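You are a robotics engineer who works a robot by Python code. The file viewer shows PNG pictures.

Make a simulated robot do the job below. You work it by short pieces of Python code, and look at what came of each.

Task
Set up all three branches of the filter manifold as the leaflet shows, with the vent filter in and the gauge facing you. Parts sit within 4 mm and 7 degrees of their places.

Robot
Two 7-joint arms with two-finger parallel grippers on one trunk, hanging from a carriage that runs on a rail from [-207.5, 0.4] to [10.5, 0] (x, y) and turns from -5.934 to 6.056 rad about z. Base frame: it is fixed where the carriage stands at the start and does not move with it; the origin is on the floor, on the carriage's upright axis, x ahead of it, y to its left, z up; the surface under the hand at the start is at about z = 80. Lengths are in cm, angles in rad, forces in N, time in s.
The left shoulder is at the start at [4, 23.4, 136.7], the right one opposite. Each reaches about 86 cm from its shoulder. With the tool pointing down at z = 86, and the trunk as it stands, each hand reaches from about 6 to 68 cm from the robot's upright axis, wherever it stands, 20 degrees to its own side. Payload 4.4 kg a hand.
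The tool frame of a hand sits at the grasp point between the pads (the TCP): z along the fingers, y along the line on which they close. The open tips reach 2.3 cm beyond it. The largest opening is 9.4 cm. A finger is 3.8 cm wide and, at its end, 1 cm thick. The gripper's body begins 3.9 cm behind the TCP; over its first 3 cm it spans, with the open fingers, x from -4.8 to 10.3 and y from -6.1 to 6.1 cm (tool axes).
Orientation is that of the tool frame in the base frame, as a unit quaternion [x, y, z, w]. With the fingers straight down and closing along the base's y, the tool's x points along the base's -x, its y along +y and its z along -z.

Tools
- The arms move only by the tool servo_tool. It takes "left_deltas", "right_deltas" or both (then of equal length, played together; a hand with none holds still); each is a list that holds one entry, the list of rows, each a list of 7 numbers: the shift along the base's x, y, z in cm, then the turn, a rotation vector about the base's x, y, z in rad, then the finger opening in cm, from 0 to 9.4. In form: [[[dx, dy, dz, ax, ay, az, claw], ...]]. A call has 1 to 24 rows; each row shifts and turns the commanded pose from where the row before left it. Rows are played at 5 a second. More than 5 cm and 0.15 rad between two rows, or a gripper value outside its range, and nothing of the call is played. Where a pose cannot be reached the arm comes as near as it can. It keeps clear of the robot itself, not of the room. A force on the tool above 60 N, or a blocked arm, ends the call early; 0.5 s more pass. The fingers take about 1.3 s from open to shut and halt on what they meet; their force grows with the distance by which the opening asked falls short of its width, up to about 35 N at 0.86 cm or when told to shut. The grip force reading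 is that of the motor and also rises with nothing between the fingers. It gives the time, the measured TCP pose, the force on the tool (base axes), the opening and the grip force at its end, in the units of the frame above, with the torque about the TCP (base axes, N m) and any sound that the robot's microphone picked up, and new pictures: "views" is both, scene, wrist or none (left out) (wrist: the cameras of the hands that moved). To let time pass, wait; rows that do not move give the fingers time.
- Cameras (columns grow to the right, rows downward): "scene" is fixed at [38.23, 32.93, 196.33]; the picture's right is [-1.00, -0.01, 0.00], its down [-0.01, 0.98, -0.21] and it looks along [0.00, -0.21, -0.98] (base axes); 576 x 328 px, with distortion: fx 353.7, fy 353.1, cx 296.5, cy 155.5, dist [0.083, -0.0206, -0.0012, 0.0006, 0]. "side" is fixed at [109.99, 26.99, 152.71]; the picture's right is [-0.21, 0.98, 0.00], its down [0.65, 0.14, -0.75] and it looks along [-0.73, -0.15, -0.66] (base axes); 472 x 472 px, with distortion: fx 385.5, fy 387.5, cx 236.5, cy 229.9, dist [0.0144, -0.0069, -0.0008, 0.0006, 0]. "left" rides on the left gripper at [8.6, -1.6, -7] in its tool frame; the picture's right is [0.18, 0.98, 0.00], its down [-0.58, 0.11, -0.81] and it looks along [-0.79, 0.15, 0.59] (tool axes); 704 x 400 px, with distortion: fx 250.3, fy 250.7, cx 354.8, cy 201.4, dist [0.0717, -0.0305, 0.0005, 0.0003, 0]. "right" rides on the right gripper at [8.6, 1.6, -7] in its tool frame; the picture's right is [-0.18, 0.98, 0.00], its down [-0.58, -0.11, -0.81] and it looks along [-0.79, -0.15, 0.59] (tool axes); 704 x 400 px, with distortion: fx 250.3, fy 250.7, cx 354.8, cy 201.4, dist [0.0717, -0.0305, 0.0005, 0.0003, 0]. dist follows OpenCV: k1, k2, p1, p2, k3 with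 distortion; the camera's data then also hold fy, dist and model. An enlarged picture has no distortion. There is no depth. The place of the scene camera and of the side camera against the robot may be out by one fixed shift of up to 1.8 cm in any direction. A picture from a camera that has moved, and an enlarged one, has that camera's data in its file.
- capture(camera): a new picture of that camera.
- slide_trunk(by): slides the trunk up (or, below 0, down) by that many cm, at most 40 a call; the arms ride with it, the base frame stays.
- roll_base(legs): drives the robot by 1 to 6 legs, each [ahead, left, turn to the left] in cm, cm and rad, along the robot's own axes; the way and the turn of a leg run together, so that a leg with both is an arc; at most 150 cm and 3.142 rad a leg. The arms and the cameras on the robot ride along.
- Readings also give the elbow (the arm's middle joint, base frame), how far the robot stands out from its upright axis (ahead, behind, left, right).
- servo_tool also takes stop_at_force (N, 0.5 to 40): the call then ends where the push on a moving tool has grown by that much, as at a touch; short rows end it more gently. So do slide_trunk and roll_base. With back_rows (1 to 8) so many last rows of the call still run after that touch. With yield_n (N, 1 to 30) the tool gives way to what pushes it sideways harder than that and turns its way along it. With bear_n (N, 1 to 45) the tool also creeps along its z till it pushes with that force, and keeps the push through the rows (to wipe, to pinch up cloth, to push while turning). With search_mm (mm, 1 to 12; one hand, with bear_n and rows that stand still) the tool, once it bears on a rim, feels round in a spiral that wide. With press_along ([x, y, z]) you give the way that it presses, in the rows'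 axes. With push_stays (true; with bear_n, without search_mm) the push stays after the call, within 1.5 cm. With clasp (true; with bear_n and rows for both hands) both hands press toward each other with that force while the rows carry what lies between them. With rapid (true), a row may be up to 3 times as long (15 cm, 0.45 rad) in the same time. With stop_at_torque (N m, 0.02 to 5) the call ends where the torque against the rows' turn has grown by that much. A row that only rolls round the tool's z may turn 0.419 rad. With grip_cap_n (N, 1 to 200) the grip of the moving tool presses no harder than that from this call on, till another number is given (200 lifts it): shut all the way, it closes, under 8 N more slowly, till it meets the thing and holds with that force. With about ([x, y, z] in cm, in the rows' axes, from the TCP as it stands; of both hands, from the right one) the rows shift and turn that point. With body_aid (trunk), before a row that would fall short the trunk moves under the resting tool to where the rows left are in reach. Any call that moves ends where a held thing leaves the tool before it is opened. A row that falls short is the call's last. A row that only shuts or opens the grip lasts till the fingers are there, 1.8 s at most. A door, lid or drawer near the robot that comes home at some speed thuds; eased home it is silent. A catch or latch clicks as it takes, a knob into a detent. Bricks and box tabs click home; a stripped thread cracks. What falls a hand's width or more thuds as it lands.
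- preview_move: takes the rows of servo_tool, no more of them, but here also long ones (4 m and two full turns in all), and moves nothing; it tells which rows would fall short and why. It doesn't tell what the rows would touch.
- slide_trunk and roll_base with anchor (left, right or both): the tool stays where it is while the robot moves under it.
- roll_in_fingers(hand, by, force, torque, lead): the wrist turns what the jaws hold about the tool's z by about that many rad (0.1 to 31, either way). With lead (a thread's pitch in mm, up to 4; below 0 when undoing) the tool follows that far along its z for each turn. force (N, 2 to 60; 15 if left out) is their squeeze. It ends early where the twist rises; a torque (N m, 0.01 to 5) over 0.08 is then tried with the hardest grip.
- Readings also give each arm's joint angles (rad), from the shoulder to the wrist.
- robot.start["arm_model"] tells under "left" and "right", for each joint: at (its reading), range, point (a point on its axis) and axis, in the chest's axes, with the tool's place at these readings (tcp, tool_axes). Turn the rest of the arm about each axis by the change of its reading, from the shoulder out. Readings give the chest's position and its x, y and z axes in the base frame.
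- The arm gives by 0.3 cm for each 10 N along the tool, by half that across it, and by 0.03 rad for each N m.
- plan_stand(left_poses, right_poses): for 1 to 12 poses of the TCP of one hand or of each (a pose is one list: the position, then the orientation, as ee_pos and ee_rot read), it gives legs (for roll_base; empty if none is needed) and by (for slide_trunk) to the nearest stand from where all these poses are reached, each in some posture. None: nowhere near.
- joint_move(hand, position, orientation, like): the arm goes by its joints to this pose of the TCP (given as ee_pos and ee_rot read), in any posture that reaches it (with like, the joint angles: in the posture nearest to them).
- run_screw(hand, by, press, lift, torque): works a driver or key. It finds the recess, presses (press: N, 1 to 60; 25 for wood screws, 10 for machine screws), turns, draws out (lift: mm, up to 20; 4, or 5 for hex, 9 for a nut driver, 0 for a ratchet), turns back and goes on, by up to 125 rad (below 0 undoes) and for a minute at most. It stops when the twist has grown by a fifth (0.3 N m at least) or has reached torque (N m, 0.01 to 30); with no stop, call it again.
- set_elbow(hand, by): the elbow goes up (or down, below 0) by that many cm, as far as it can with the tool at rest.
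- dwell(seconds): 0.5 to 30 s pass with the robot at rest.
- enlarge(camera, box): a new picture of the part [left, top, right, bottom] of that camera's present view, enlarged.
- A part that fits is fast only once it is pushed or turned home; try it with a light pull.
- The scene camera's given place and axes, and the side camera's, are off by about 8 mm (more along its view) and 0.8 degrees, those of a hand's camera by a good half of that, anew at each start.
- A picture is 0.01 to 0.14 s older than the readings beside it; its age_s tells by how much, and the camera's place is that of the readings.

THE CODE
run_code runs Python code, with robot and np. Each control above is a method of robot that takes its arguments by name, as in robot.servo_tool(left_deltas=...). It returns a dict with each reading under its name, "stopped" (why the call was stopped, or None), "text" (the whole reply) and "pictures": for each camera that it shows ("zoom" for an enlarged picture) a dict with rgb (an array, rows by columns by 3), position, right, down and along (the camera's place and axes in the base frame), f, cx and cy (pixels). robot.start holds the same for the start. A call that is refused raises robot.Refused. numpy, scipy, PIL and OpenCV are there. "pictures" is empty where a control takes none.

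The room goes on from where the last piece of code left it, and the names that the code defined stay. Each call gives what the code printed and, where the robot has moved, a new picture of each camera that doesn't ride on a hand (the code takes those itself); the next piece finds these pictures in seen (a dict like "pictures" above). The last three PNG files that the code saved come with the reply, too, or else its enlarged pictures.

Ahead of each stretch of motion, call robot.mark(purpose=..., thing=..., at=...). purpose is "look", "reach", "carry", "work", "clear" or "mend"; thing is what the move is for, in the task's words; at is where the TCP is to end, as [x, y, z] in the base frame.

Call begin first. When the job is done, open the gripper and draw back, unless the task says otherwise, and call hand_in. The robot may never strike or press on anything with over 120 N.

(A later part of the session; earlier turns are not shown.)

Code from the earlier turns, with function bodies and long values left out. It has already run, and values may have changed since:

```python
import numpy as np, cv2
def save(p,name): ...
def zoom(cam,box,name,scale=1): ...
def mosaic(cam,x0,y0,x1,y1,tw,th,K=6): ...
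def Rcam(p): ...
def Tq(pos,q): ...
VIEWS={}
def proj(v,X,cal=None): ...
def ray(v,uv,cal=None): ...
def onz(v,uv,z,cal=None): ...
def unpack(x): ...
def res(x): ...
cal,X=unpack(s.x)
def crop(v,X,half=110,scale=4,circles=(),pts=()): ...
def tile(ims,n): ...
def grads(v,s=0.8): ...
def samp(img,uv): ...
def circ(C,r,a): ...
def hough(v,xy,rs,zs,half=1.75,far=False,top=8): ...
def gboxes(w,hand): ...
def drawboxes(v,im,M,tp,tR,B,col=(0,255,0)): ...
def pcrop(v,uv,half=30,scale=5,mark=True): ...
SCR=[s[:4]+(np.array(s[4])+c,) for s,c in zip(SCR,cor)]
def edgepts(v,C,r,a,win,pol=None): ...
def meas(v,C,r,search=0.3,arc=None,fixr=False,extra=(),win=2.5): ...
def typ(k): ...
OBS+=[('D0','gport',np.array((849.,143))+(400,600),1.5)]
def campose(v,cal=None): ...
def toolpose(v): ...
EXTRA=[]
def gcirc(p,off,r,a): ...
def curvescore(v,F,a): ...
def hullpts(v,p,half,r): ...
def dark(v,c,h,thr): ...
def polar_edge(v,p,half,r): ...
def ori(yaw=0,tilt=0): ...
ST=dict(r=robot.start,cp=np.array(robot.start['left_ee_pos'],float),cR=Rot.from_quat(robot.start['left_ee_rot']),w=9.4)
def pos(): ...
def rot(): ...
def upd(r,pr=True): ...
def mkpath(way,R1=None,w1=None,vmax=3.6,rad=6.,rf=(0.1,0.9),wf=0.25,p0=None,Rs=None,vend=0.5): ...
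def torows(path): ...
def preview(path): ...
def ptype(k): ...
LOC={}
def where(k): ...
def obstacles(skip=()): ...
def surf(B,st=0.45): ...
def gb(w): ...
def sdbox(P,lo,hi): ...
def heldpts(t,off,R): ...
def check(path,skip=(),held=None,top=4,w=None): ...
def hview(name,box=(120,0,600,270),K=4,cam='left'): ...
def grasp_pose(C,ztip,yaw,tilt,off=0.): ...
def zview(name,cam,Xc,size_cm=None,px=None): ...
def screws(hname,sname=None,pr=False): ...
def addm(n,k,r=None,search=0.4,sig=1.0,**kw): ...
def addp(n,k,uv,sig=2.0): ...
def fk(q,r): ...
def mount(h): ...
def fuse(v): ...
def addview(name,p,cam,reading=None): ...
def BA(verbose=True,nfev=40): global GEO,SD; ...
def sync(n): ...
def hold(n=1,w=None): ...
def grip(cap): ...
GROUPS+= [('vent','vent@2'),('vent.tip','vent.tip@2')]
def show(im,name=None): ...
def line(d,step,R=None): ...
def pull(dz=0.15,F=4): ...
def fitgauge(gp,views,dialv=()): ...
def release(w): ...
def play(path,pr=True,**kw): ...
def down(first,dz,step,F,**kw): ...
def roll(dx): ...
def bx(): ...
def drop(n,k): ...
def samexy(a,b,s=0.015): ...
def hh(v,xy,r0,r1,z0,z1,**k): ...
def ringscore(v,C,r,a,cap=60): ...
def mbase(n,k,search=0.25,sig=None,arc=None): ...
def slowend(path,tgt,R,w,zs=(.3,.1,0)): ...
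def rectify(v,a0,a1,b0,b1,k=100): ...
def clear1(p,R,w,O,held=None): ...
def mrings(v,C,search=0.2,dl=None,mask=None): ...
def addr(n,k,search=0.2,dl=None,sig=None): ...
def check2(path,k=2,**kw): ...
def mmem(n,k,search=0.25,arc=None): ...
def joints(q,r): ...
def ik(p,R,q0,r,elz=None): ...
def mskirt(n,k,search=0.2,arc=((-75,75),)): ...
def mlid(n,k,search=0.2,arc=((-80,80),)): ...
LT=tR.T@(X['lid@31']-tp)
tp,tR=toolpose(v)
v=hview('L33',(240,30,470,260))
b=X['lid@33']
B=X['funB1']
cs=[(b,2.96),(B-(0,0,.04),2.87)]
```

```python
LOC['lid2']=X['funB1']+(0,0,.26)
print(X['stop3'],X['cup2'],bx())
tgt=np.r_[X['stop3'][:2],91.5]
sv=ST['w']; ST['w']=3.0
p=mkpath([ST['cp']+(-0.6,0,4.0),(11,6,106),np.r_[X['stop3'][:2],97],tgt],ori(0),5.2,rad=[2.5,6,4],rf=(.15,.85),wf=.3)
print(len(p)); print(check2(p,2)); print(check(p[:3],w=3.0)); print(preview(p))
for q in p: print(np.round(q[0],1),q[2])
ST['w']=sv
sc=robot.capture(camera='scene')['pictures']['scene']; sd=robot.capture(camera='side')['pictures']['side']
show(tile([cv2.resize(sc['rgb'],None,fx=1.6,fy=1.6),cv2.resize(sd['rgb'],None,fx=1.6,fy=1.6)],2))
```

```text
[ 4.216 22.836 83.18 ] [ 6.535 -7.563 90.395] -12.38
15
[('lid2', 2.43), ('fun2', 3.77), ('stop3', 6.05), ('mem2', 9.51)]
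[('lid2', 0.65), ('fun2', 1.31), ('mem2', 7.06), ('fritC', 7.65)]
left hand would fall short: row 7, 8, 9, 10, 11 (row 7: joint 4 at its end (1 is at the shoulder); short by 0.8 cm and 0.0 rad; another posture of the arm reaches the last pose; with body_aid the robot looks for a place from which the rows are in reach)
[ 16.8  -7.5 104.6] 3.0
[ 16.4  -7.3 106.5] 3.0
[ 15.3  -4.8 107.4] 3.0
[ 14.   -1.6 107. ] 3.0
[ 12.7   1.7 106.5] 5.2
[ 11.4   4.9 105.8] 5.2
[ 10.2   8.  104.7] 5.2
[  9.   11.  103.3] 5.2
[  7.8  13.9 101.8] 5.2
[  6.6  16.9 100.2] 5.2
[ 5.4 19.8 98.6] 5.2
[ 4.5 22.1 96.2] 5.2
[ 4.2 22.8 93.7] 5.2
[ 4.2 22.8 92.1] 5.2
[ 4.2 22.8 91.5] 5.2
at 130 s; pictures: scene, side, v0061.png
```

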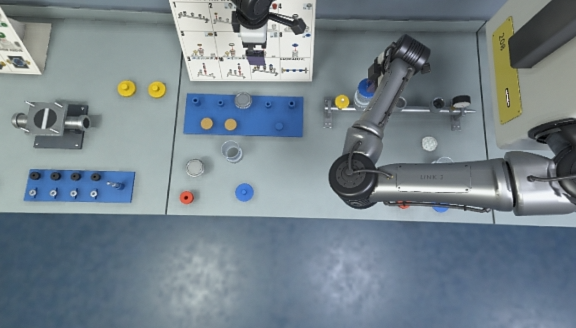

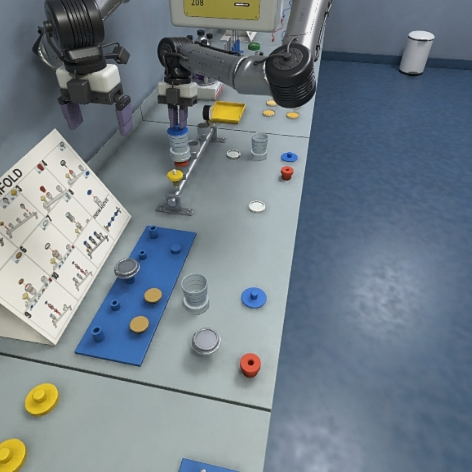

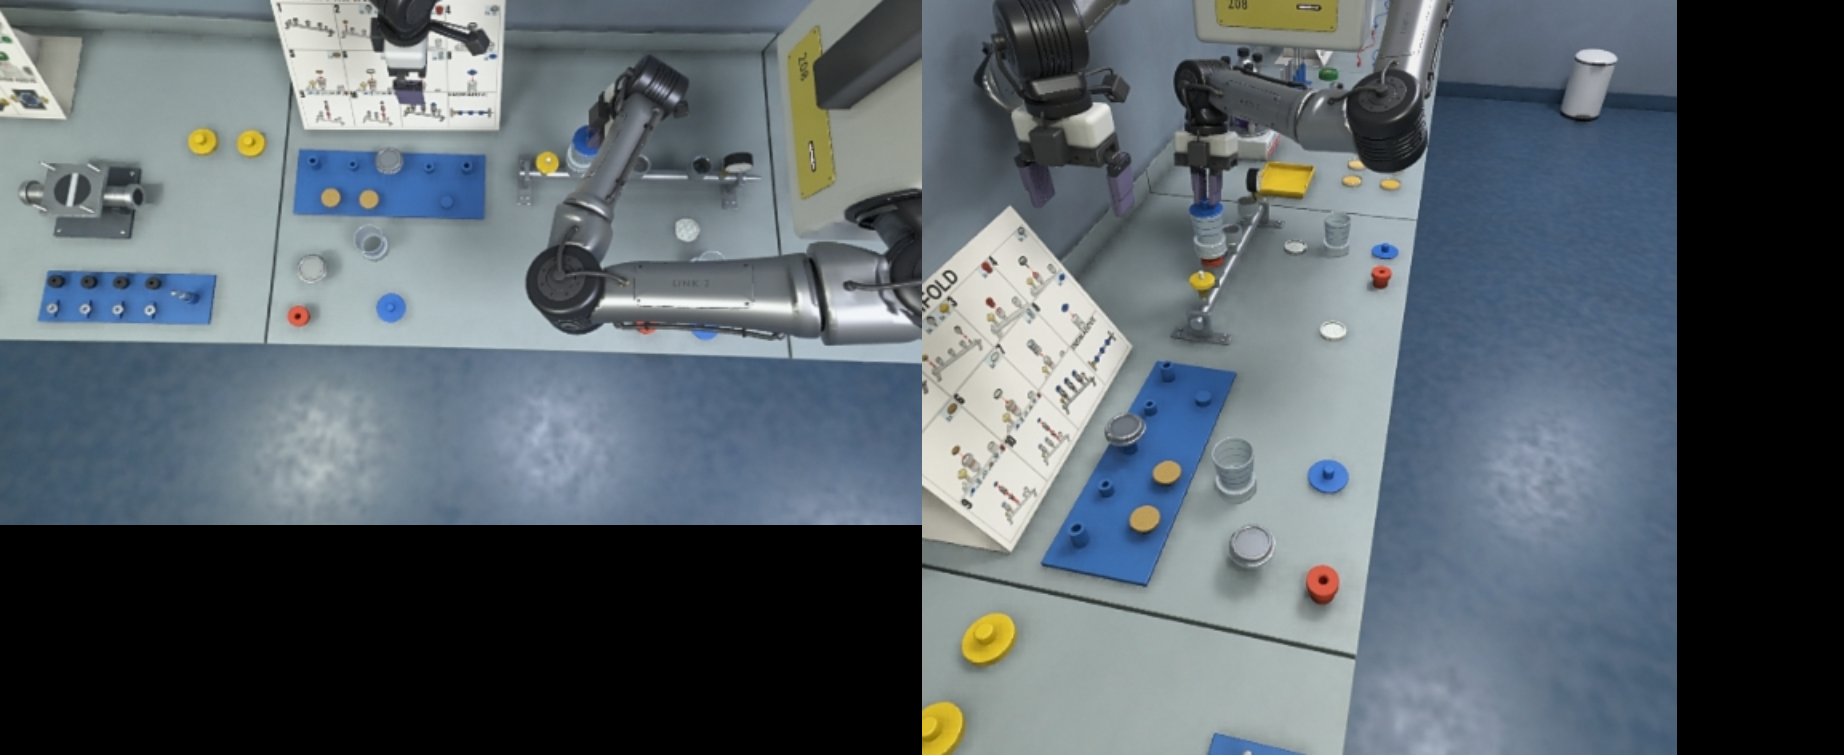

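```python
sv=ST['w']; ST['w']=3.0
for way in ([ST['cp']+(-0.6,0,3.8),(14.5,1.5,105.8),(10.5,10,97),np.r_[X['stop3'][:2],94.5],tgt],[ST['cp']+(-0.6,0,3.8),(15,1.5,105.6),(12,10,96),np.r_[X['stop3'][:2],93.5],tgt]):
    p=mkpath(way,ori(0),5.2,rad=[2.5,4,6,3],rf=(.15,.85),wf=.3)
    print(len(p)); print(check2(p,2)); print(preview(p))
    for q in p: print(np.round(q[0],1),q[2])
ST['w']=sv
```

```text
15
[('lid2', 2.12), ('fun2', 3.43), ('stop3', 6.05), ('mem2', 8.62)]
every row is in reach
[ 16.8  -7.5 104.6] 3.0
[ 16.5  -7.3 106.4] 3.0
[ 15.7  -4.6 107. ] 3.0
[ 15.1  -1.3 106.3] 3.0
[ 14.2   1.7 105. ] 5.2
[ 13.2   4.2 103. ] 5.2
[ 12.2   6.5 100.7] 5.2
[11.   8.9 98.6] 5.2
[ 9.7 11.7 97.1] 5.2
[ 8.2 14.6 96.1] 5.2
[ 6.8 17.6 95.5] 5.2
[ 5.3 20.6 94.9] 5.2
[ 4.4 22.5 93.6] 5.2
[ 4.2 22.8 92.1] 5.2
[ 4.2 22.8 91.5] 5.2
15
[('lid2', 2.06), ('fun2', 3.18), ('stop3', 6.05), ('mem2', 8.17)]
every row is in reach
[ 16.8  -7.5 104.6] 3.0
[ 16.5  -7.3 106.4] 3.0
[ 15.9  -4.6 106.9] 3.0
[ 15.4  -1.3 106.2] 3.0
[ 14.8   1.7 104.7] 5.2
[ 14.    4.2 102.5] 5.2
[ 13.3   6.4 100.1] 5.2
[12.3  8.8 97.9] 5.2
[11.  11.5 96.2] 5.2
[ 9.4 14.3 95.2] 5.2
[ 7.7 17.2 94.6] 5.2
[ 5.9 20.  94. ] 5.2
[ 4.7 22.1 93.3] 5.2
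[ 4.2 22.8 92.1] 5.2
[ 4.2 22.8 91.5] 5.2
at 130 s; pictures: scene, side
```

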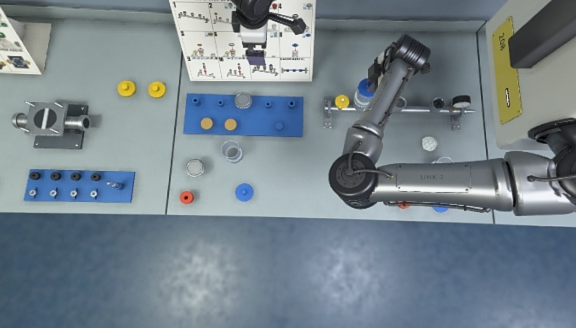

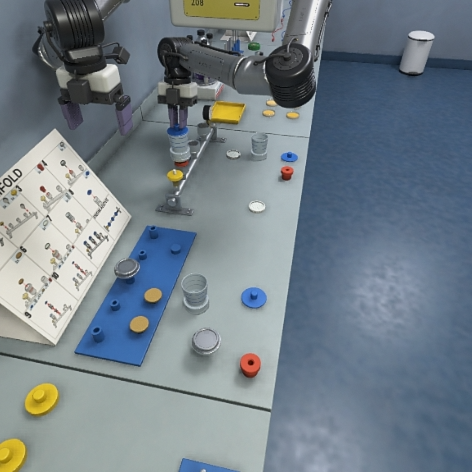

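```python
robot.mark(purpose='clear',thing='lid of branch 1',at=[16.4,-7.4,107.0])
release(3.2)
robot.mark(purpose='reach',thing='stopper for branch 2',at=[float(X['stop3'][0]),float(X['stop3'][1]),84.7])
p=mkpath([ST['cp']+(-0.6,0,4.0),(14.5,1.5,106.0),(10.5,10,97),np.r_[X['stop3'][:2],94.5],tgt],ori(0),5.2,vmax=3.4,rad=[2.0,4,6,3],rf=(.15,.85),wf=.3)
play(p)
v=hview('L34'); ims=screws('L34')
ims2=[addm('L34','stop3')]
show(cv2.resize(v['rgb'],None,fx=.5,fy=.5,interpolation=cv2.INTER_AREA)); show(tile(ims2+ims,4))
```

```text
t 131.0 pos [ 16.74  -7.7  103.73] err [-0.199 -0.155 -0.051] rerr [ 1. -4. -6.] F [0.9, -0.1, 0.1] T [-0.02, 0.0, 0.01] w 3.16 g 0.1 elb [25.66, 22.36, 120.49]  
t 134.7 pos [ 4.21 22.85 91.53] err [-0.006  0.014  0.03 ] rerr [ 2. -4. -2.] F [0.8, -0.4, -0.3] T [0.01, -0.01, 0.03] w 5.16 g 0.0 elb [9.16, 52.58, 120.47]  
L34 camera in tool [ 8.6 -1.6 -7. ] rot [ 0.  0. -0.]
screw -2 [0.75 0.  ] 3.84
screw 1 [ 1.   -0.25] 4.4
screw 2 [1. 0.] 4.27
L34 stop3 shift [ 0.082 -0.017] r 1.994 q 0.96
at 135 s; pictures: scene, side, v0062.png, v0063.png
```

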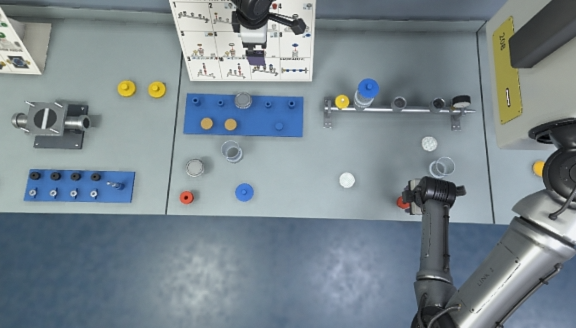

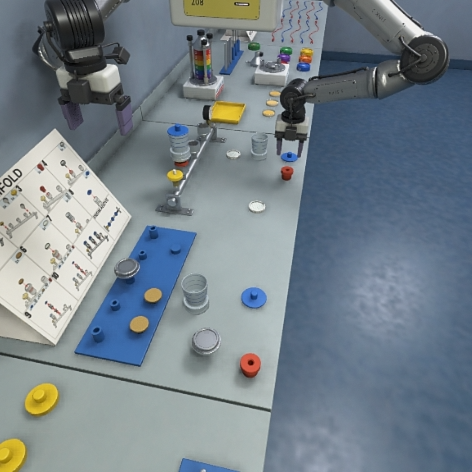

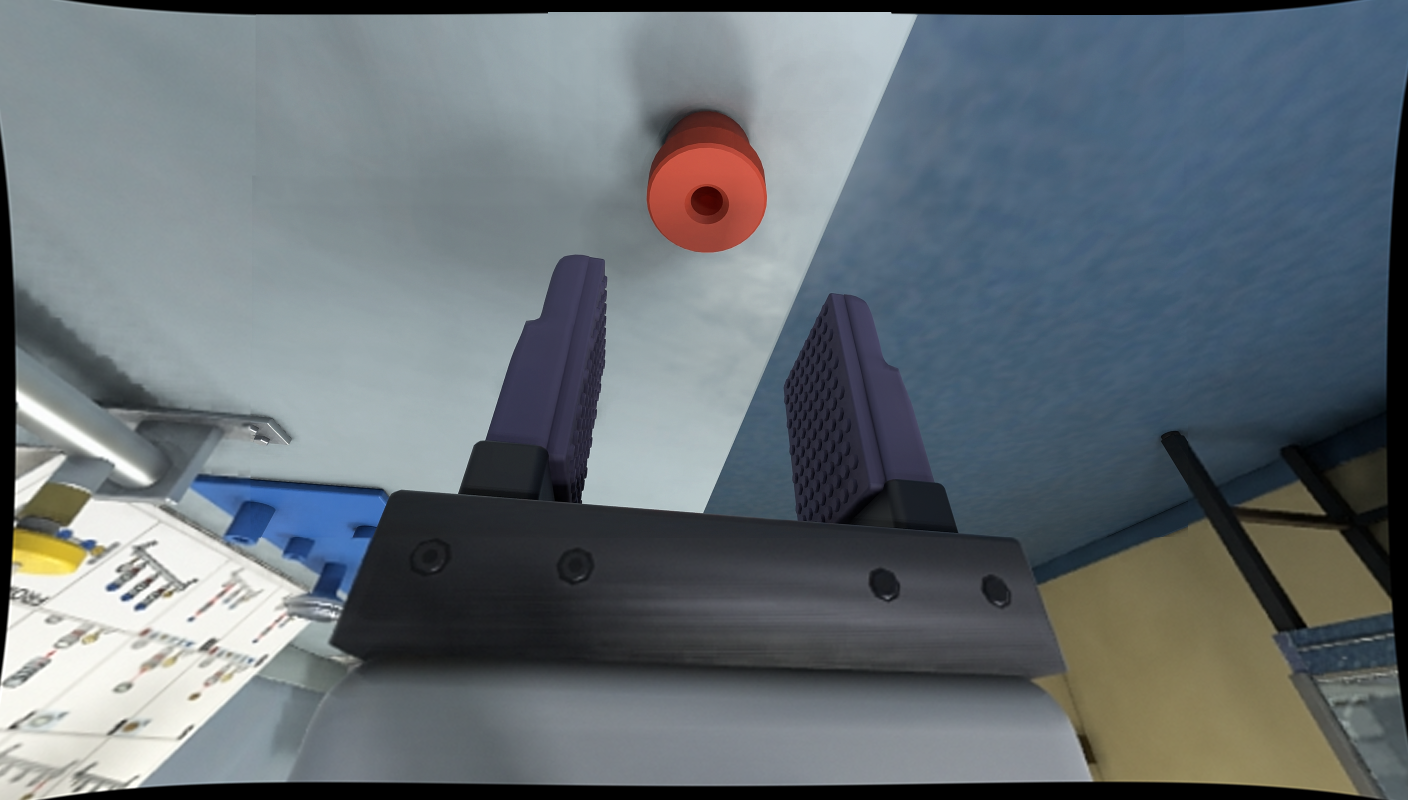

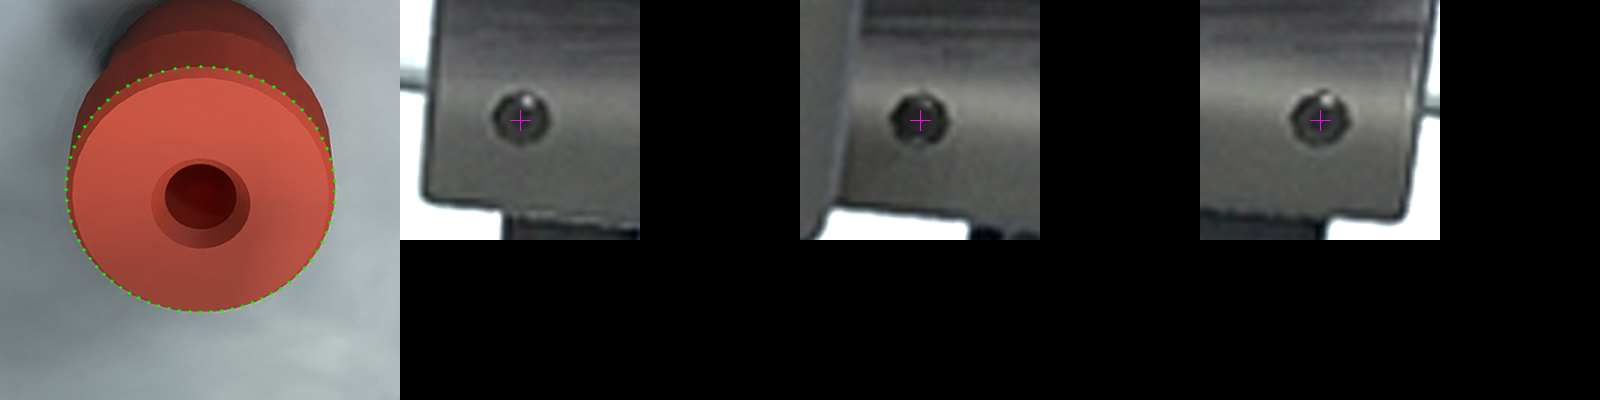

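```python
import time
t0=time.time(); BA(False); print('BA',time.time()-t0)
tp=toolpose(VIEWS['L34'])[0]; print(X['stop3'],tp,ST['cp'])
off=tp-ST['cp']
g=np.r_[X['stop3'][:2]-0.6*off[:2],84.72]
p=mkpath([g],vmax=2.6)
play(p); grip(30)
v=hview('L35'); screws('L35')
X['stop@35']=X['stop3'].copy(); GROUPS[3]=GROUPS[3]+('stop@35',)
im=addm('L35','stop@35',search=.3,arc=[(-75,75)],fixr=True)
show(tile([im,crop(v,X['stop3'],330,0.6)],2))
```

```text
BA 36.38497853279114
[ 4.236 22.842 83.187] [ 4.144 22.864 91.421] [ 4.216 22.836 91.5  ]
t 135.9 pos [ 4.13 22.81 84.52] err [-0.149 -0.015 -0.2  ] rerr [ 2. -6. -2.] F [-0.4, -0.3, 0.7] T [-0.01, 0.01, 0.03] w 5.16 g 0.1 elb [8.58, 50.63, 117.12]  
t 137.1 pos [ 4.13 22.79 84.54] err [-0.149 -0.035 -0.18 ] rerr [ 0. -6. -2.] F [0.2, 0.4, 0.6] T [0.03, -0.01, 0.0] w 3.87 g 27.7 elb [9.02, 50.43, 117.25]  
L35 camera in tool [ 8.6 -1.6 -7. ] rot [-0.  0. -0.]
screw -2 [-2.    0.25] 3.64
screw 1 [-2.25  0.25] 3.98
screw 2 [-2.25  0.25] 4.24
L35 stop@35 shift [0.017 0.032] r 1.98 q 0.81
at 137 s; pictures: scene, side, v0064.png
```

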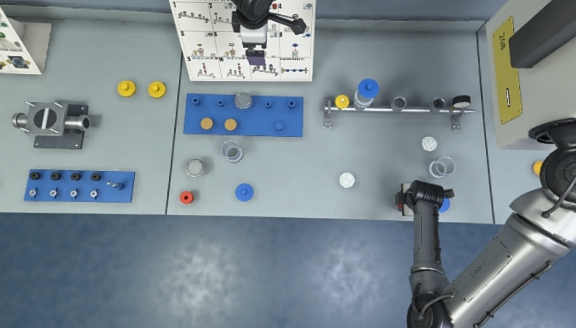

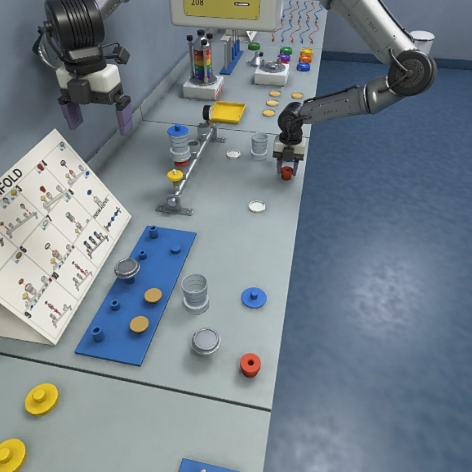

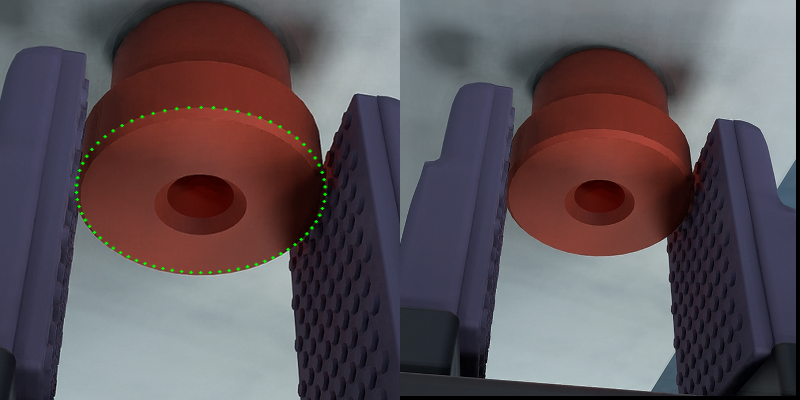

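```python
BA(False)
tp,tR=toolpose(VIEWS['L35']); offS=X['stop@35']-tp; print('in hand',offS,tp)
LOC['stop3']=None
H=heldpts('stop',offS,ST['cR'])
tgt=np.r_[X['cup2'][:2]-offS[:2],91.55+2.7-offS[2]]
p=mkpath([ST['cp']+(0,0,7),(5.8,5,97.5),tgt+(0,0,3.0),tgt+(0,0,.4)],ori(0),rad=[5,6,2.5]); p=slowend(p,tgt,ori(0),0.,zs=(.12,0))
print(tgt,len(p),check2(p,2,held=H,w=3.9),preview(p))
robot.mark(purpose='carry',thing='stopper for branch 2',at=[float(tgt[0]),float(tgt[1]),92.9])
play(p)
v=hview('L36'); screws('L36')
X['stop@36']=pos()+offS
ims=[addm('L36','stop@36',search=.3,arc=[(-75,75)],fixr=True)]
zview('D36','side',X['cup2']+(0,0,2)); 
ims+=[crop(v,X['cup2'],330,0.8,[(X['cup2'],1.64),(X['cup2']+(0,0,.11),2.09)]),crop(VIEWS['D36'],X['cup2']+(0,0,2),130,2,[(X['cup2'],1.64),(X['stop@36'],1.98)])]
show(tile(ims,3))
```

```text
in hand [ 0.067  0.001 -1.457] [ 4.178 22.783 84.644]
[ 6.469 -7.558 95.707] 16 [('cup2', 0.55), ('lid2', 4.23), ('fun2', 4.36), ('tube', 5.79)] every row is in reach
t 140.5 pos [ 6.43 -7.68 95.54] err [-0.039 -0.122 -0.167] rerr [ 0. -6. -2.] F [0.4, 0.7, 0.0] T [-0.03, 0.02, 0.01] w 3.87 g 27.4 elb [18.9, 22.48, 110.85]  
L36 camera in tool [ 8.6 -1.6 -7. ] rot [ 0.  0. -0.]
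screw -2 [-0.75 -2.  ] 2.28
screw 1 [-1. -2.] 2.67
screw 2 [-1.   -2.75] 3.01
L36 stop@36 shift [0.11  0.122] r 1.98 q 0.51
at 141 s; pictures: scene, side, v0065.png
```

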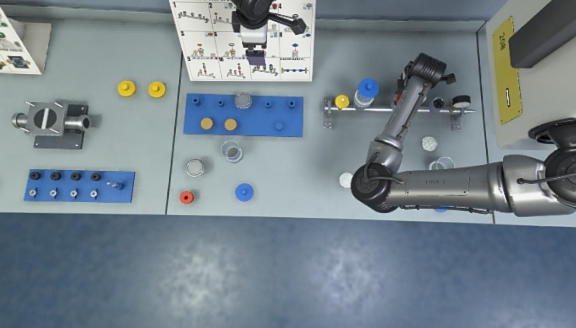

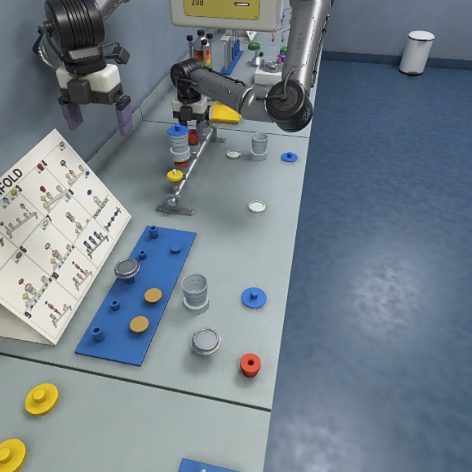

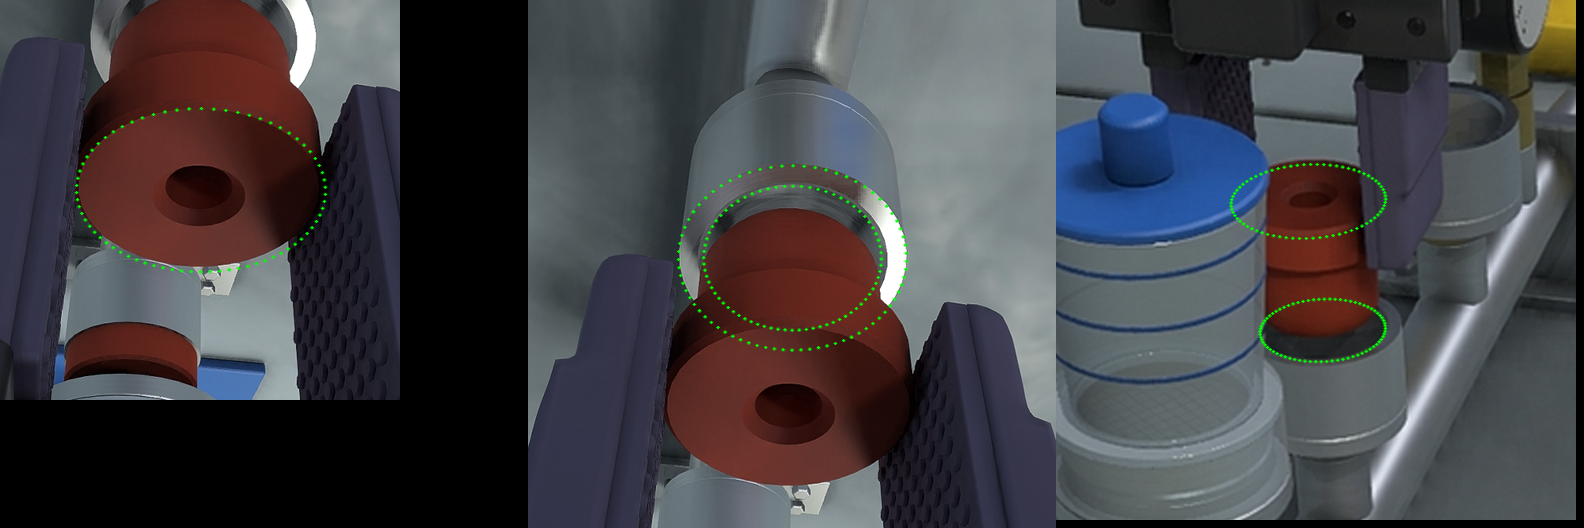

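```python
drop('L36','stop@36')
ims=[addm('L36','cup2',search=.25,arc=[(100,260)],fixr=True,sig=1.5), addm('L36','cup2',search=.25,arc=[(-80,80)],fixr=True,sig=1.5)]
show(tile(ims,3))
```

```text
L36 cup2 shift [-0.087  0.132] r 1.64 q 0.14
L36 cup2 shift [-0.075  0.051] r 1.64 q 0.56
at 141 s; pictures: v0066.png
```

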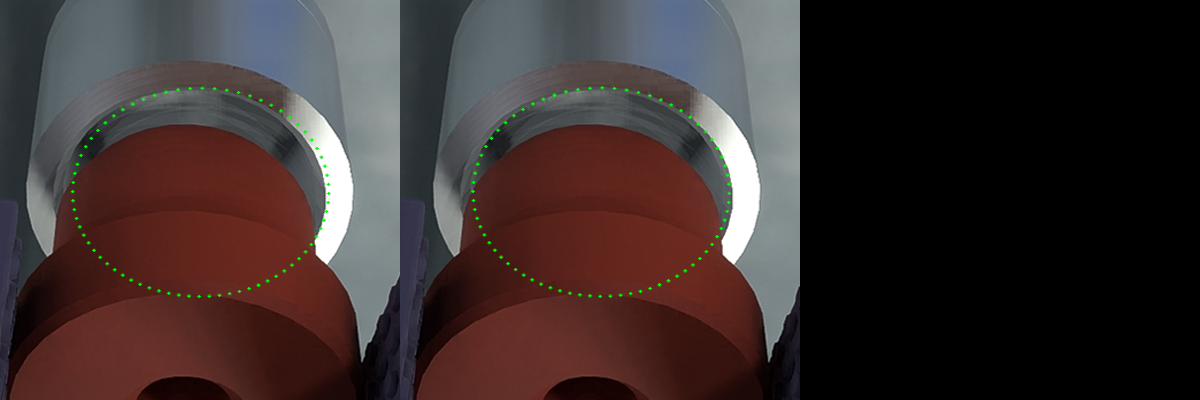

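```python
drop('L36','cup2')
X['cup2.top']=np.r_[X['cup2'][:2],X['cup1.top'][2]]; samexy('cup2','cup2.top'); GROUPS.append(('cup1.top','cup2.top','cup3.top'))
ims=[addm('L36','cup2.top',2.09,search=.25,arc=[(-95,95)],fixr=True,sig=1.5)]
ims+=[addm('D36','cup2.top',2.09,search=.25,arc=[(-50,110)],fixr=True,sig=1.0)]
BA(False)
tp,tR=toolpose(VIEWS['L36']); print('tool',tp,'cp',ST['cp'],'cup',X['cup2'],X['cup2.top'])
sp=tp+tR@(toolpose(VIEWS['L35'])[1].T@offS); print('stopper',sp,'bottom',sp+tR@np.array([0,0,3.2]),'err',sp[:2]-X['cup2'][:2], 'tilt',tR[:,2])
ims+=[crop(VIEWS['L36'],sp,300,0.7,[(sp,1.98)])]
show(tile(ims,3))
```

```text
L36 cup2.top shift [-0.019 -0.001] r 2.09 q 0.92
D36 cup2.top shift [-0.071 -0.05 ] r 2.09 q 0.56
tool [ 6.387 -7.642 95.558] cp [ 6.469 -7.558 95.707] cup [ 6.534 -7.571 90.387] [ 6.535 -7.574 90.514]
stopper [ 6.452 -7.641 94.101] bottom [ 6.467 -7.638 90.901] err [-0.082 -0.07 ] tilt [ 0.005  0.001 -1.   ]
at 141 s; pictures: v0067.png
```

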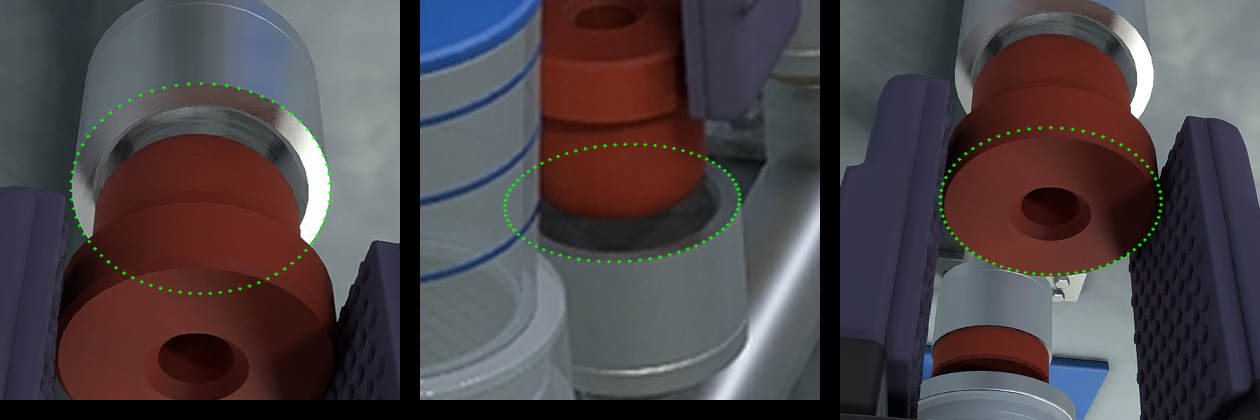

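```python
robot.mark(purpose='work',thing='stopper into cup 2',at=[6.47,-7.57,93.0])
r=down(ST['cp']+(.055,.045,-.4),2.9,.25,10)
print(r['text'][:900])
```

```text
t 143.7 pos [ 6.52 -7.64 92.88] err [-0.004 -0.127 -0.002] rerr [ 2. -6. -2.] F [0.0, -0.5, -0.6] T [0.01, -0.04, -0.04] w 3.87 g 28.0 elb [18.1, 22.83, 109.83] STOP stopped in row 13 (left hand): the force on the tool changed by as much as was asked; the commanded pose now l ['heard: snap']
t: 143.7
left_ee_pos: [6.52, -7.64, 92.88]
left_ee_rot: [0.001, 1.0, 0.001, 0.003]
left_contact_force: [0.0, -0.5, -0.6]
left_wrist_torque: [0.01, -0.04, -0.04]
left_width: 3.87
left_gripper_force: 28.0
left_joint angles: [0.806, 0.065, -1.854, 1.976, 0.745, -1.621, 2.002]
left_elbow: [18.1, 22.83, 109.83]
right_ee_pos: [48.58, -11.75, 118.7]
right_ee_rot: [0.0, 1.0, 0.0, 0.0]
right_contact_force: [0.4, -0.4, -0.2]
right_wrist_torque: [-0.04, 0.0, -0.02]
right_width: 9.39
right_gripper_force: 0.0
right_joint angles: [1.122, 0.274, -0.831, 1.372, 0.967, -2.012, 0.792]
right_elbow: [25.26, -31.22, 122.01]
left joints allow a turn about the tool's z of: [5.585, -2.094]
trunk travel left (down, up): [-50.2, 26.8]
robot x, y, heading: [-12.5, 0.28, 0.002]
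stands out: [66.5, 9.4, 30.3, 39.7]
chest position: [-12.33, 0.02, 136.57]
chest axes: [[1.0, -0.0001, 0.0], [0.0001, 1.0, 0.0], [0.0, 0.0,
at 144 s; pictures: scene, side
```

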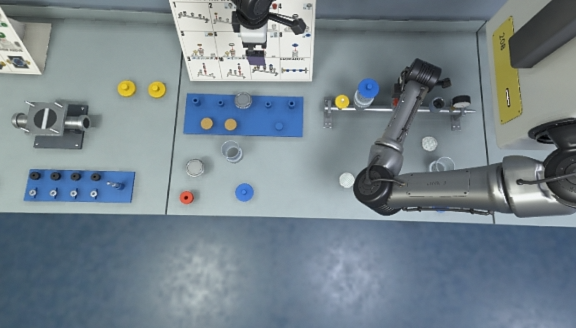

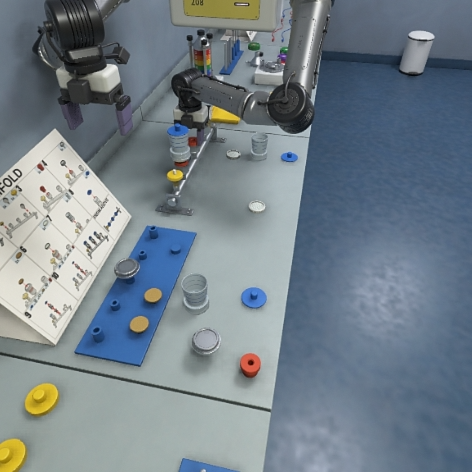

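```python
r=pull(0.2,4)
robot.mark(purpose='clear',thing='stopper in cup 2',at=[6.5,-7.6,97.0])
release(5.2)
LOC['stop3']=np.r_[X['cup2'][:2],91.6]
def prev_at(rx,way,R=None):
    sh=np.array([bx()-rx,0,0]); p=mkpath([np.array(w,float)+sh for w in way],R or ori(0),vmax=5)
    return preview(p)
for rx in (4,2,0,-2,-4,-8):
    print(rx,'cup2 98',prev_at(rx,[(10+rx+12,-2,101),(6.5,-7.57,101),(6.5,-7.57,94.5)])[:260])
    print(rx,'baseM',prev_at(rx,[(25,5,98),(56.5,-9.2,93),(56.5,-9.2,86.7)])[:200])
```

```text
t 144.8 pos [ 6.52 -7.63 92.88] err [-0.004 -0.117 -0.002] rerr [ 2. -6. -2.] F [0.2, -0.4, -1.0] T [-0.01, -0.05, -0.01] w 3.87 g 27.6 elb [18.1, 22.83, 109.83] STOP stopped in row 3 (left hand): the force on the tool changed by as much as was asked; the commanded pose now li 
t 145.7 pos [ 6.52 -7.64 92.88] err [-0.004 -0.127 -0.002] rerr [ 2. -6. -2.] F [0.1, -0.1, -0.3] T [-0.01, 0.02, 0.03] w 5.15 g 0.1 elb [18.1, 22.83, 109.83]  
4 cup2 98 left hand would fall short: row 6, 7 (row 6: the arm would meet the robot's body; short by 3.1 cm and 0.0 rad; another posture of the arm reaches the last pose; with body_aid the robot looks for a place from which the rows are in reach)
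4 baseM every row is in reach
2 cup2 98 left hand would fall short: row 6 (row 6: the arm would meet the robot's body; short by 4.8 cm and 0.0 rad; another posture of the arm reaches the last pose; with body_aid the robot looks for a place from which the rows are in reach)
2 baseM every row is in reach
0 cup2 98 every row is in reach
0 baseM every row is in reach
-2 cup2 98 every row is in reach
-2 baseM left hand would fall short: row 13, 14 (row 13: joint 2 at its end (1 is at the shoulder); short by 2.0 cm and 0.0 rad; the last pose is in reach with the trunk moved by -5.0 cm; with body_aid the rob
-4 cup2 98 every row is in reach
-4 baseM left hand would fall short: row 12, 13, 14 (row 12: joint 2 at its end (1 is at the shoulder); short by 1.6 cm and 0.0 rad; no clear posture reaches the last pose from here; with body_aid the robot lo
-8 cup2 98 every row is in reach
-8 baseM left hand would fall short: row 12, 13, 14, 15 (row 12: joint 2 at its end (1 is at the shoulder); short by 1.8 cm and 0.0 rad; no clear posture reaches the last pose from here; with body_aid the robo
at 146 s; pictures: scene, side
```

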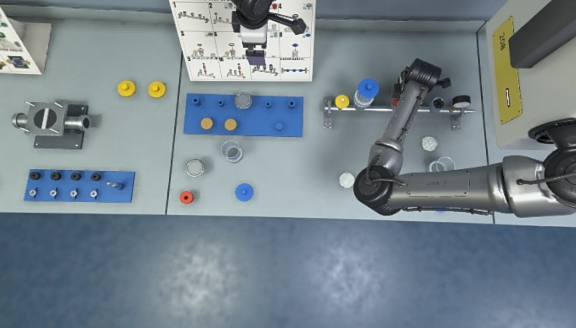

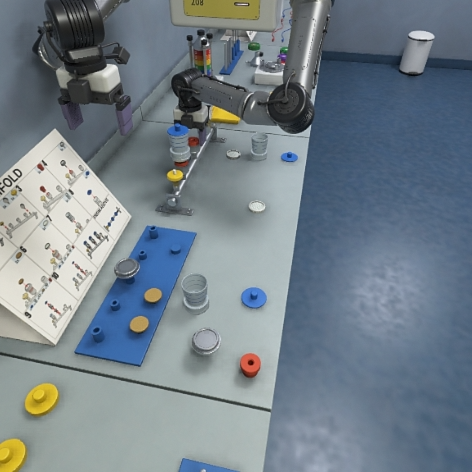

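```python
DX=15.3
tgt=np.r_[X['baseM'][0]-DX-0.35,X['baseM'][1],92.3]
p=mkpath([ST['cp']+(0,0,5.0),(10,5.5,98),(30,5.5,96),tgt],ori(0),7.0,vmax=4.0,rad=[2.5,7,9],wf=.3)
print(len(p),check2(p,2,top=6),preview(p))
# sweep while rolling
sv=(ST['cp'].copy(),ST['w']); ST['cp']=tgt.copy(); ST['w']=7.0; ST['shift']=np.array([DX+.35,0,0])
print(check([(tgt+(DX*t,0,0),ori(0),7.0) for t in (.3,.6,1)],top=6))
print(check([(np.r_[X['baseM'][:2],86.7],ori(0),6.6)],top=6))
ST['cp'],ST['w']=sv; ST['shift']=0
```

```text
17 [('stop3', 2.67), ('RIGHT', 2.94), ('lid2', 2.96), ('fun2', 3.03), ('cup2', 3.78), ('vent', 5.63)] every row is in reach
[('RIGHT', 3.11), ('baseM', 4.01), ('sock5', 6.7), ('fritB', 7.68), ('sock4', 7.84), ('vent', 8.63)]
[('baseM', 0.41), ('fritB', 2.66), ('leaflet', 5.51), ('sock4', 6.1), ('sock2', 6.13), ('RIGHT', 8.7)]
at 146 s; pictures: scene, side
```

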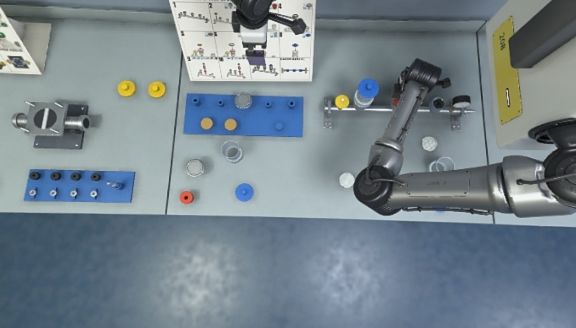

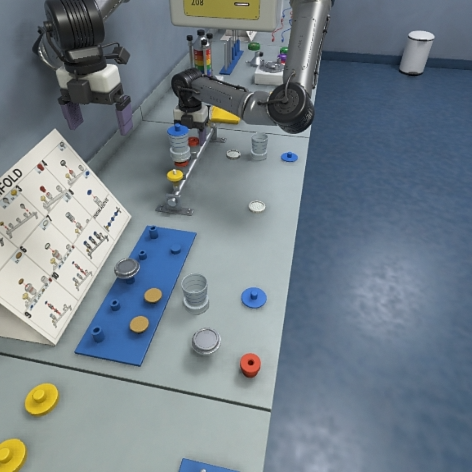

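```python
robot.mark(purpose='reach',thing='funnel base for branch 2',at=[float(X['baseM'][0]),float(X['baseM'][1]),86.7])
p=mkpath([ST['cp']+(0,0,5.0),(9.5,6,98),(30,6,96),tgt],ori(0),7.0,vmax=4.0,rad=[2.5,7,9],wf=.3)
play(p); roll(DX); ST['cR']=ori(0)
v=hview('L37'); v['ps']=np.array([3,2,1,1,1,1.]); s=screws('L37')
ims=[mbase('L37','baseM',search=.5)]
zview('D37','side',X['baseM']); ims+=[mbase('D37','baseM',search=.3)]
show(cv2.resize(v['rgb'],None,fx=.5,fy=.5,interpolation=cv2.INTER_AREA)); show(tile(ims+s,5))
```

```text
t 149.3 pos [40.81 -9.36 92.42] err [-0.047 -0.2    0.12 ] rerr [ 0. -2. -2.] F [0.6, -0.5, -0.8] T [0.03, -0.02, -0.01] w 6.97 g 0.0 elb [23.92, 17.05, 118.81]  
roll: t 151.0 robot [2.96, 0.01, -0.003] chest [  2.96  -0.03 136.62] turn [ 0.2 -0.3  0. ] pos [56.05 -9.33 92.38] err [-0.101 -0.149  0.066] w 6.97 None []
L37 camera in tool [ 8.6 -1.6 -7. ] rot [-0.  0. -0.]
screw -2 [-6.  6.] 2.68
screw 1 [ 2. -2.] 2.19
screw 2 [ 1.75 -2.5 ] 2.45
L37 baseM shift [ 0.158 -0.066] r 2.409 q 0.91
D37 baseM shift [ 0.136 -0.04 ] r 2.11 q 0.53
at 151 s; pictures: scene, side, v0068.png, v0069.png
```

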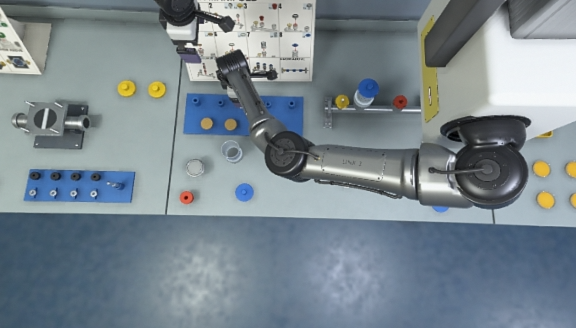

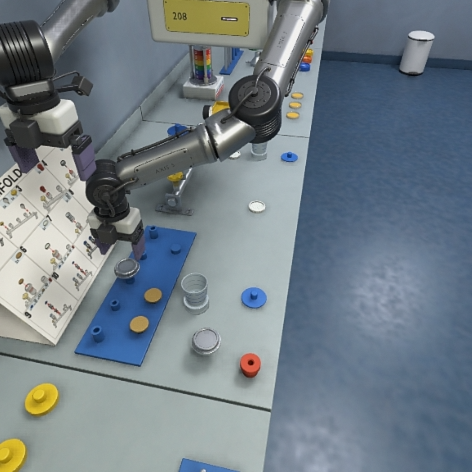

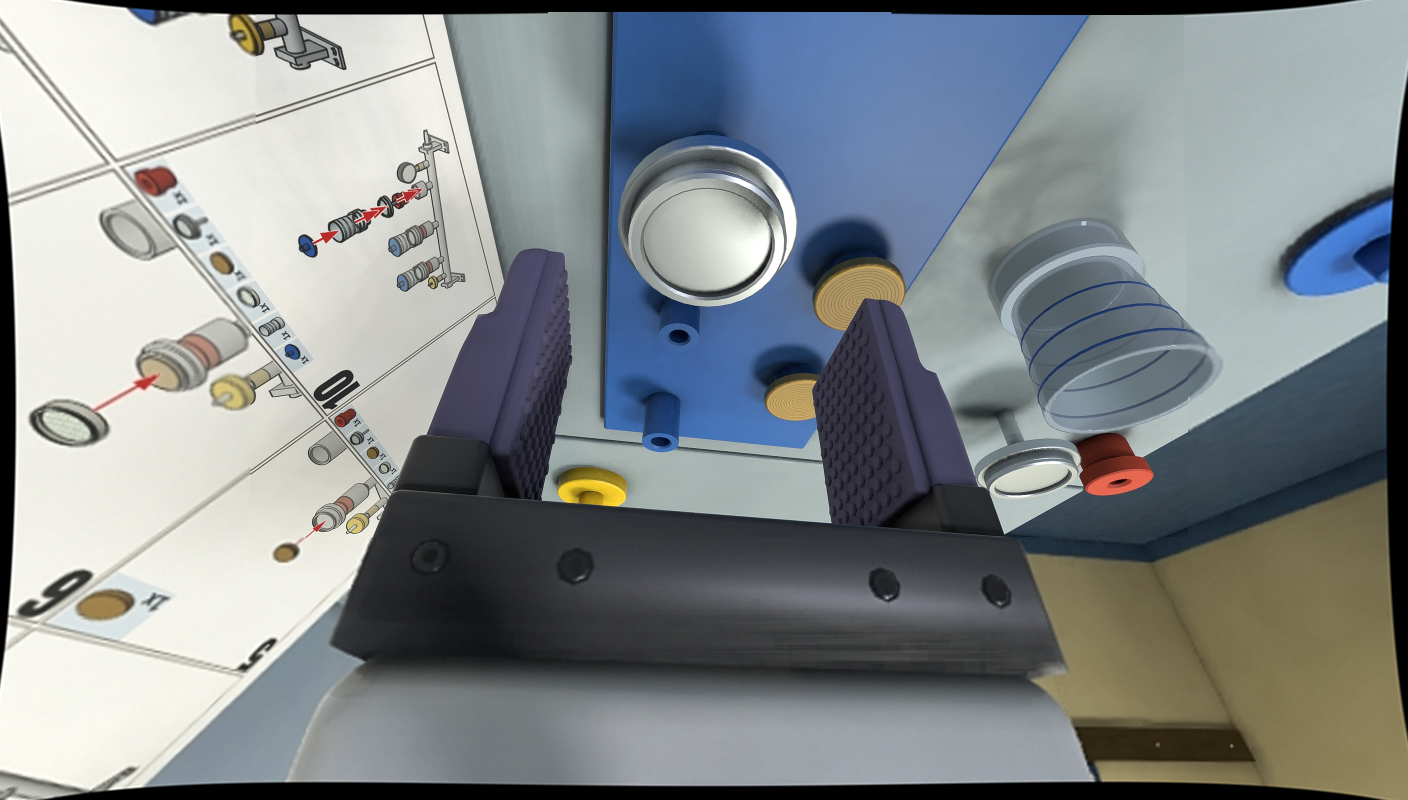

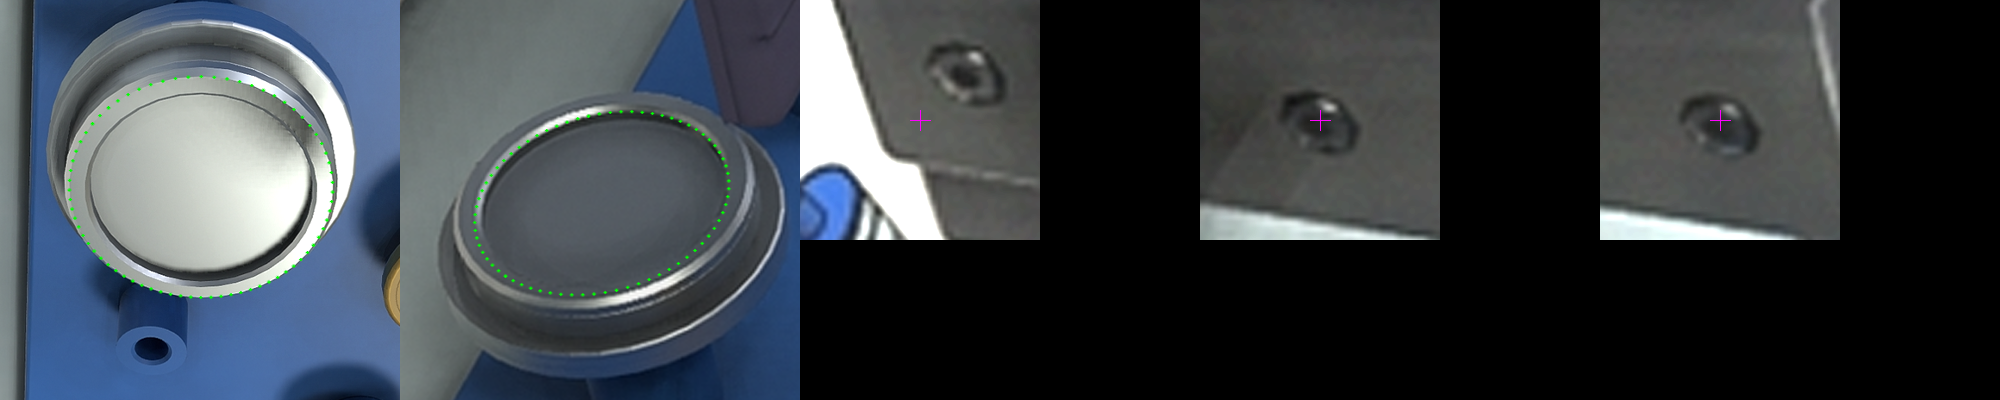

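```python
SCR[:]=[s for s in SCR if not(s[1]=='L37' and s[3]==-2)]
drop('L37','baseM'); drop('D37','baseM')
def multi(v,C0,rings,arc=None,sx=.4,sz=.0,st=.02):
    P,_=campose(v); a0=np.arctan2(P[1]-C0[1],P[0]-C0[0]); a=a0+(np.linspace(0,2*np.pi,90,endpoint=False) if arc is None else np.radians(np.arange(arc[0],arc[1],3.)))
    g=np.arange(-sx,sx+1e-6,st); out=[]
    for dz in (np.arange(-sz,sz+1e-6,.04) if sz else [0]):
        G=np.zeros((len(g),len(g),1,3)); G[...,0]=g[:,None,None]; G[...,1]=g[None,:,None]; G[...,2]=dz
        H=sum(ringscore(v,C0+G+(0,0,z),r,a).mean(-1) for z,r in rings); i,j=np.unravel_index(H.argmax(),H.shape); out.append((round(float(H.max()),3),np.round(C0+(g[i],g[j],dz),3)))
    return out
for n in('L37','D37'):
    print(n)
    for o in multi(VIEWS[n],X['baseM'],[(0,2.39),(0,2.11)],sx=.5,sz=.32): print(o)
```

```text
L37
(7.696, array([56.927, -9.1  , 85.8  ]))
(7.884, array([56.907, -9.12 , 85.84 ]))
(8.064, array([56.807, -9.14 , 85.88 ]))
(8.296, array([56.787, -9.14 , 85.92 ]))
(8.632, array([56.767, -9.16 , 85.96 ]))
(9.06, array([56.747, -9.16 , 86.   ]))
(9.693, array([56.727, -9.18 , 86.04 ]))
(10.108, array([56.707, -9.2  , 86.08 ]))
(10.302, array([56.667, -9.2  , 86.12 ]))
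(11.53, array([56.627, -9.22 , 86.16 ]))
(12.333, array([56.607, -9.24 , 86.2  ]))
(12.283, array([56.567, -9.24 , 86.24 ]))
(11.507, array([56.547, -9.24 , 86.28 ]))
(10.578, array([56.527, -9.26 , 86.32 ]))
(9.5, array([56.487, -9.28 , 86.36 ]))
(9.051, array([56.447, -9.3  , 86.4  ]))
(8.784, array([56.387, -9.3  , 86.44 ]))
D37
(8.871, array([56.427, -9.3  , 85.8  ]))
(8.891, array([56.467, -9.3  , 85.84 ]))
(8.921, array([56.487, -9.26 , 85.88 ]))
(8.942, array([56.527, -9.24 , 85.92 ]))
(9.001, array([56.567, -9.24 , 85.96 ]))
(8.99, array([56.607, -9.22 , 86.   ]))
(9.019, array([56.627, -9.18 , 86.04 ]))
(9.041, array([56.667, -9.16 , 86.08 ]))
(9.07, array([56.707, -9.14 , 86.12 ]))
(9.099, array([56.727, -9.12 , 86.16 ]))
(9.127, array([56.767, -9.1  , 86.2  ]))
(9.134, array([56.787, -9.08 , 86.24 ]))
(9.145, array([56.827, -9.06 , 86.28 ]))
(9.169, array([56.867, -9.04 , 86.32 ]))
(9.159, array([56.907, -9.02 , 86.36 ]))
(9.187, array([56.927, -9.   , 86.4  ]))
(9.207, array([56.967, -8.98 , 86.44 ]))
at 151 s; pictures: none, as the robot has not moved
```

```python
X['baseM']=np.array([56.59,-9.24,86.22])
im=mbase('L37','baseM',search=.06)
OBS[:]=[o for o in OBS if not(o[1]=='baseM' and o[0]!='L37')]
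EXTRA.append(lambda Xd:(Xd['baseM'][2]-86.2)/.03)
ims=[addr('L37','fritB.top',dl=.153)]
BA(False); C=X['baseM']; print(C,toolpose(VIEWS['L37'])[0],pos(),X['fritB.top'])
cs=[(C,2.39),(C,2.11),(C-(0,0,.8),2.9)]
show(tile([crop(VIEWS['L37'],C,220,1.4,cs),crop(VIEWS['D37'],C,110,2.8,cs)]+ims,3))
```

```text
L37 baseM shift [0.001 0.001] r 2.39 q 0.92
L37 fritB.top shift [ 0.059 -0.029] ring 0.1532 q 0.042
[56.538 -9.21  86.2  ] [56.045 -9.27  92.477] [56.05 -9.33 92.38] [60.691 -1.628 82.6  ]
at 151 s; pictures: v0070.png
```

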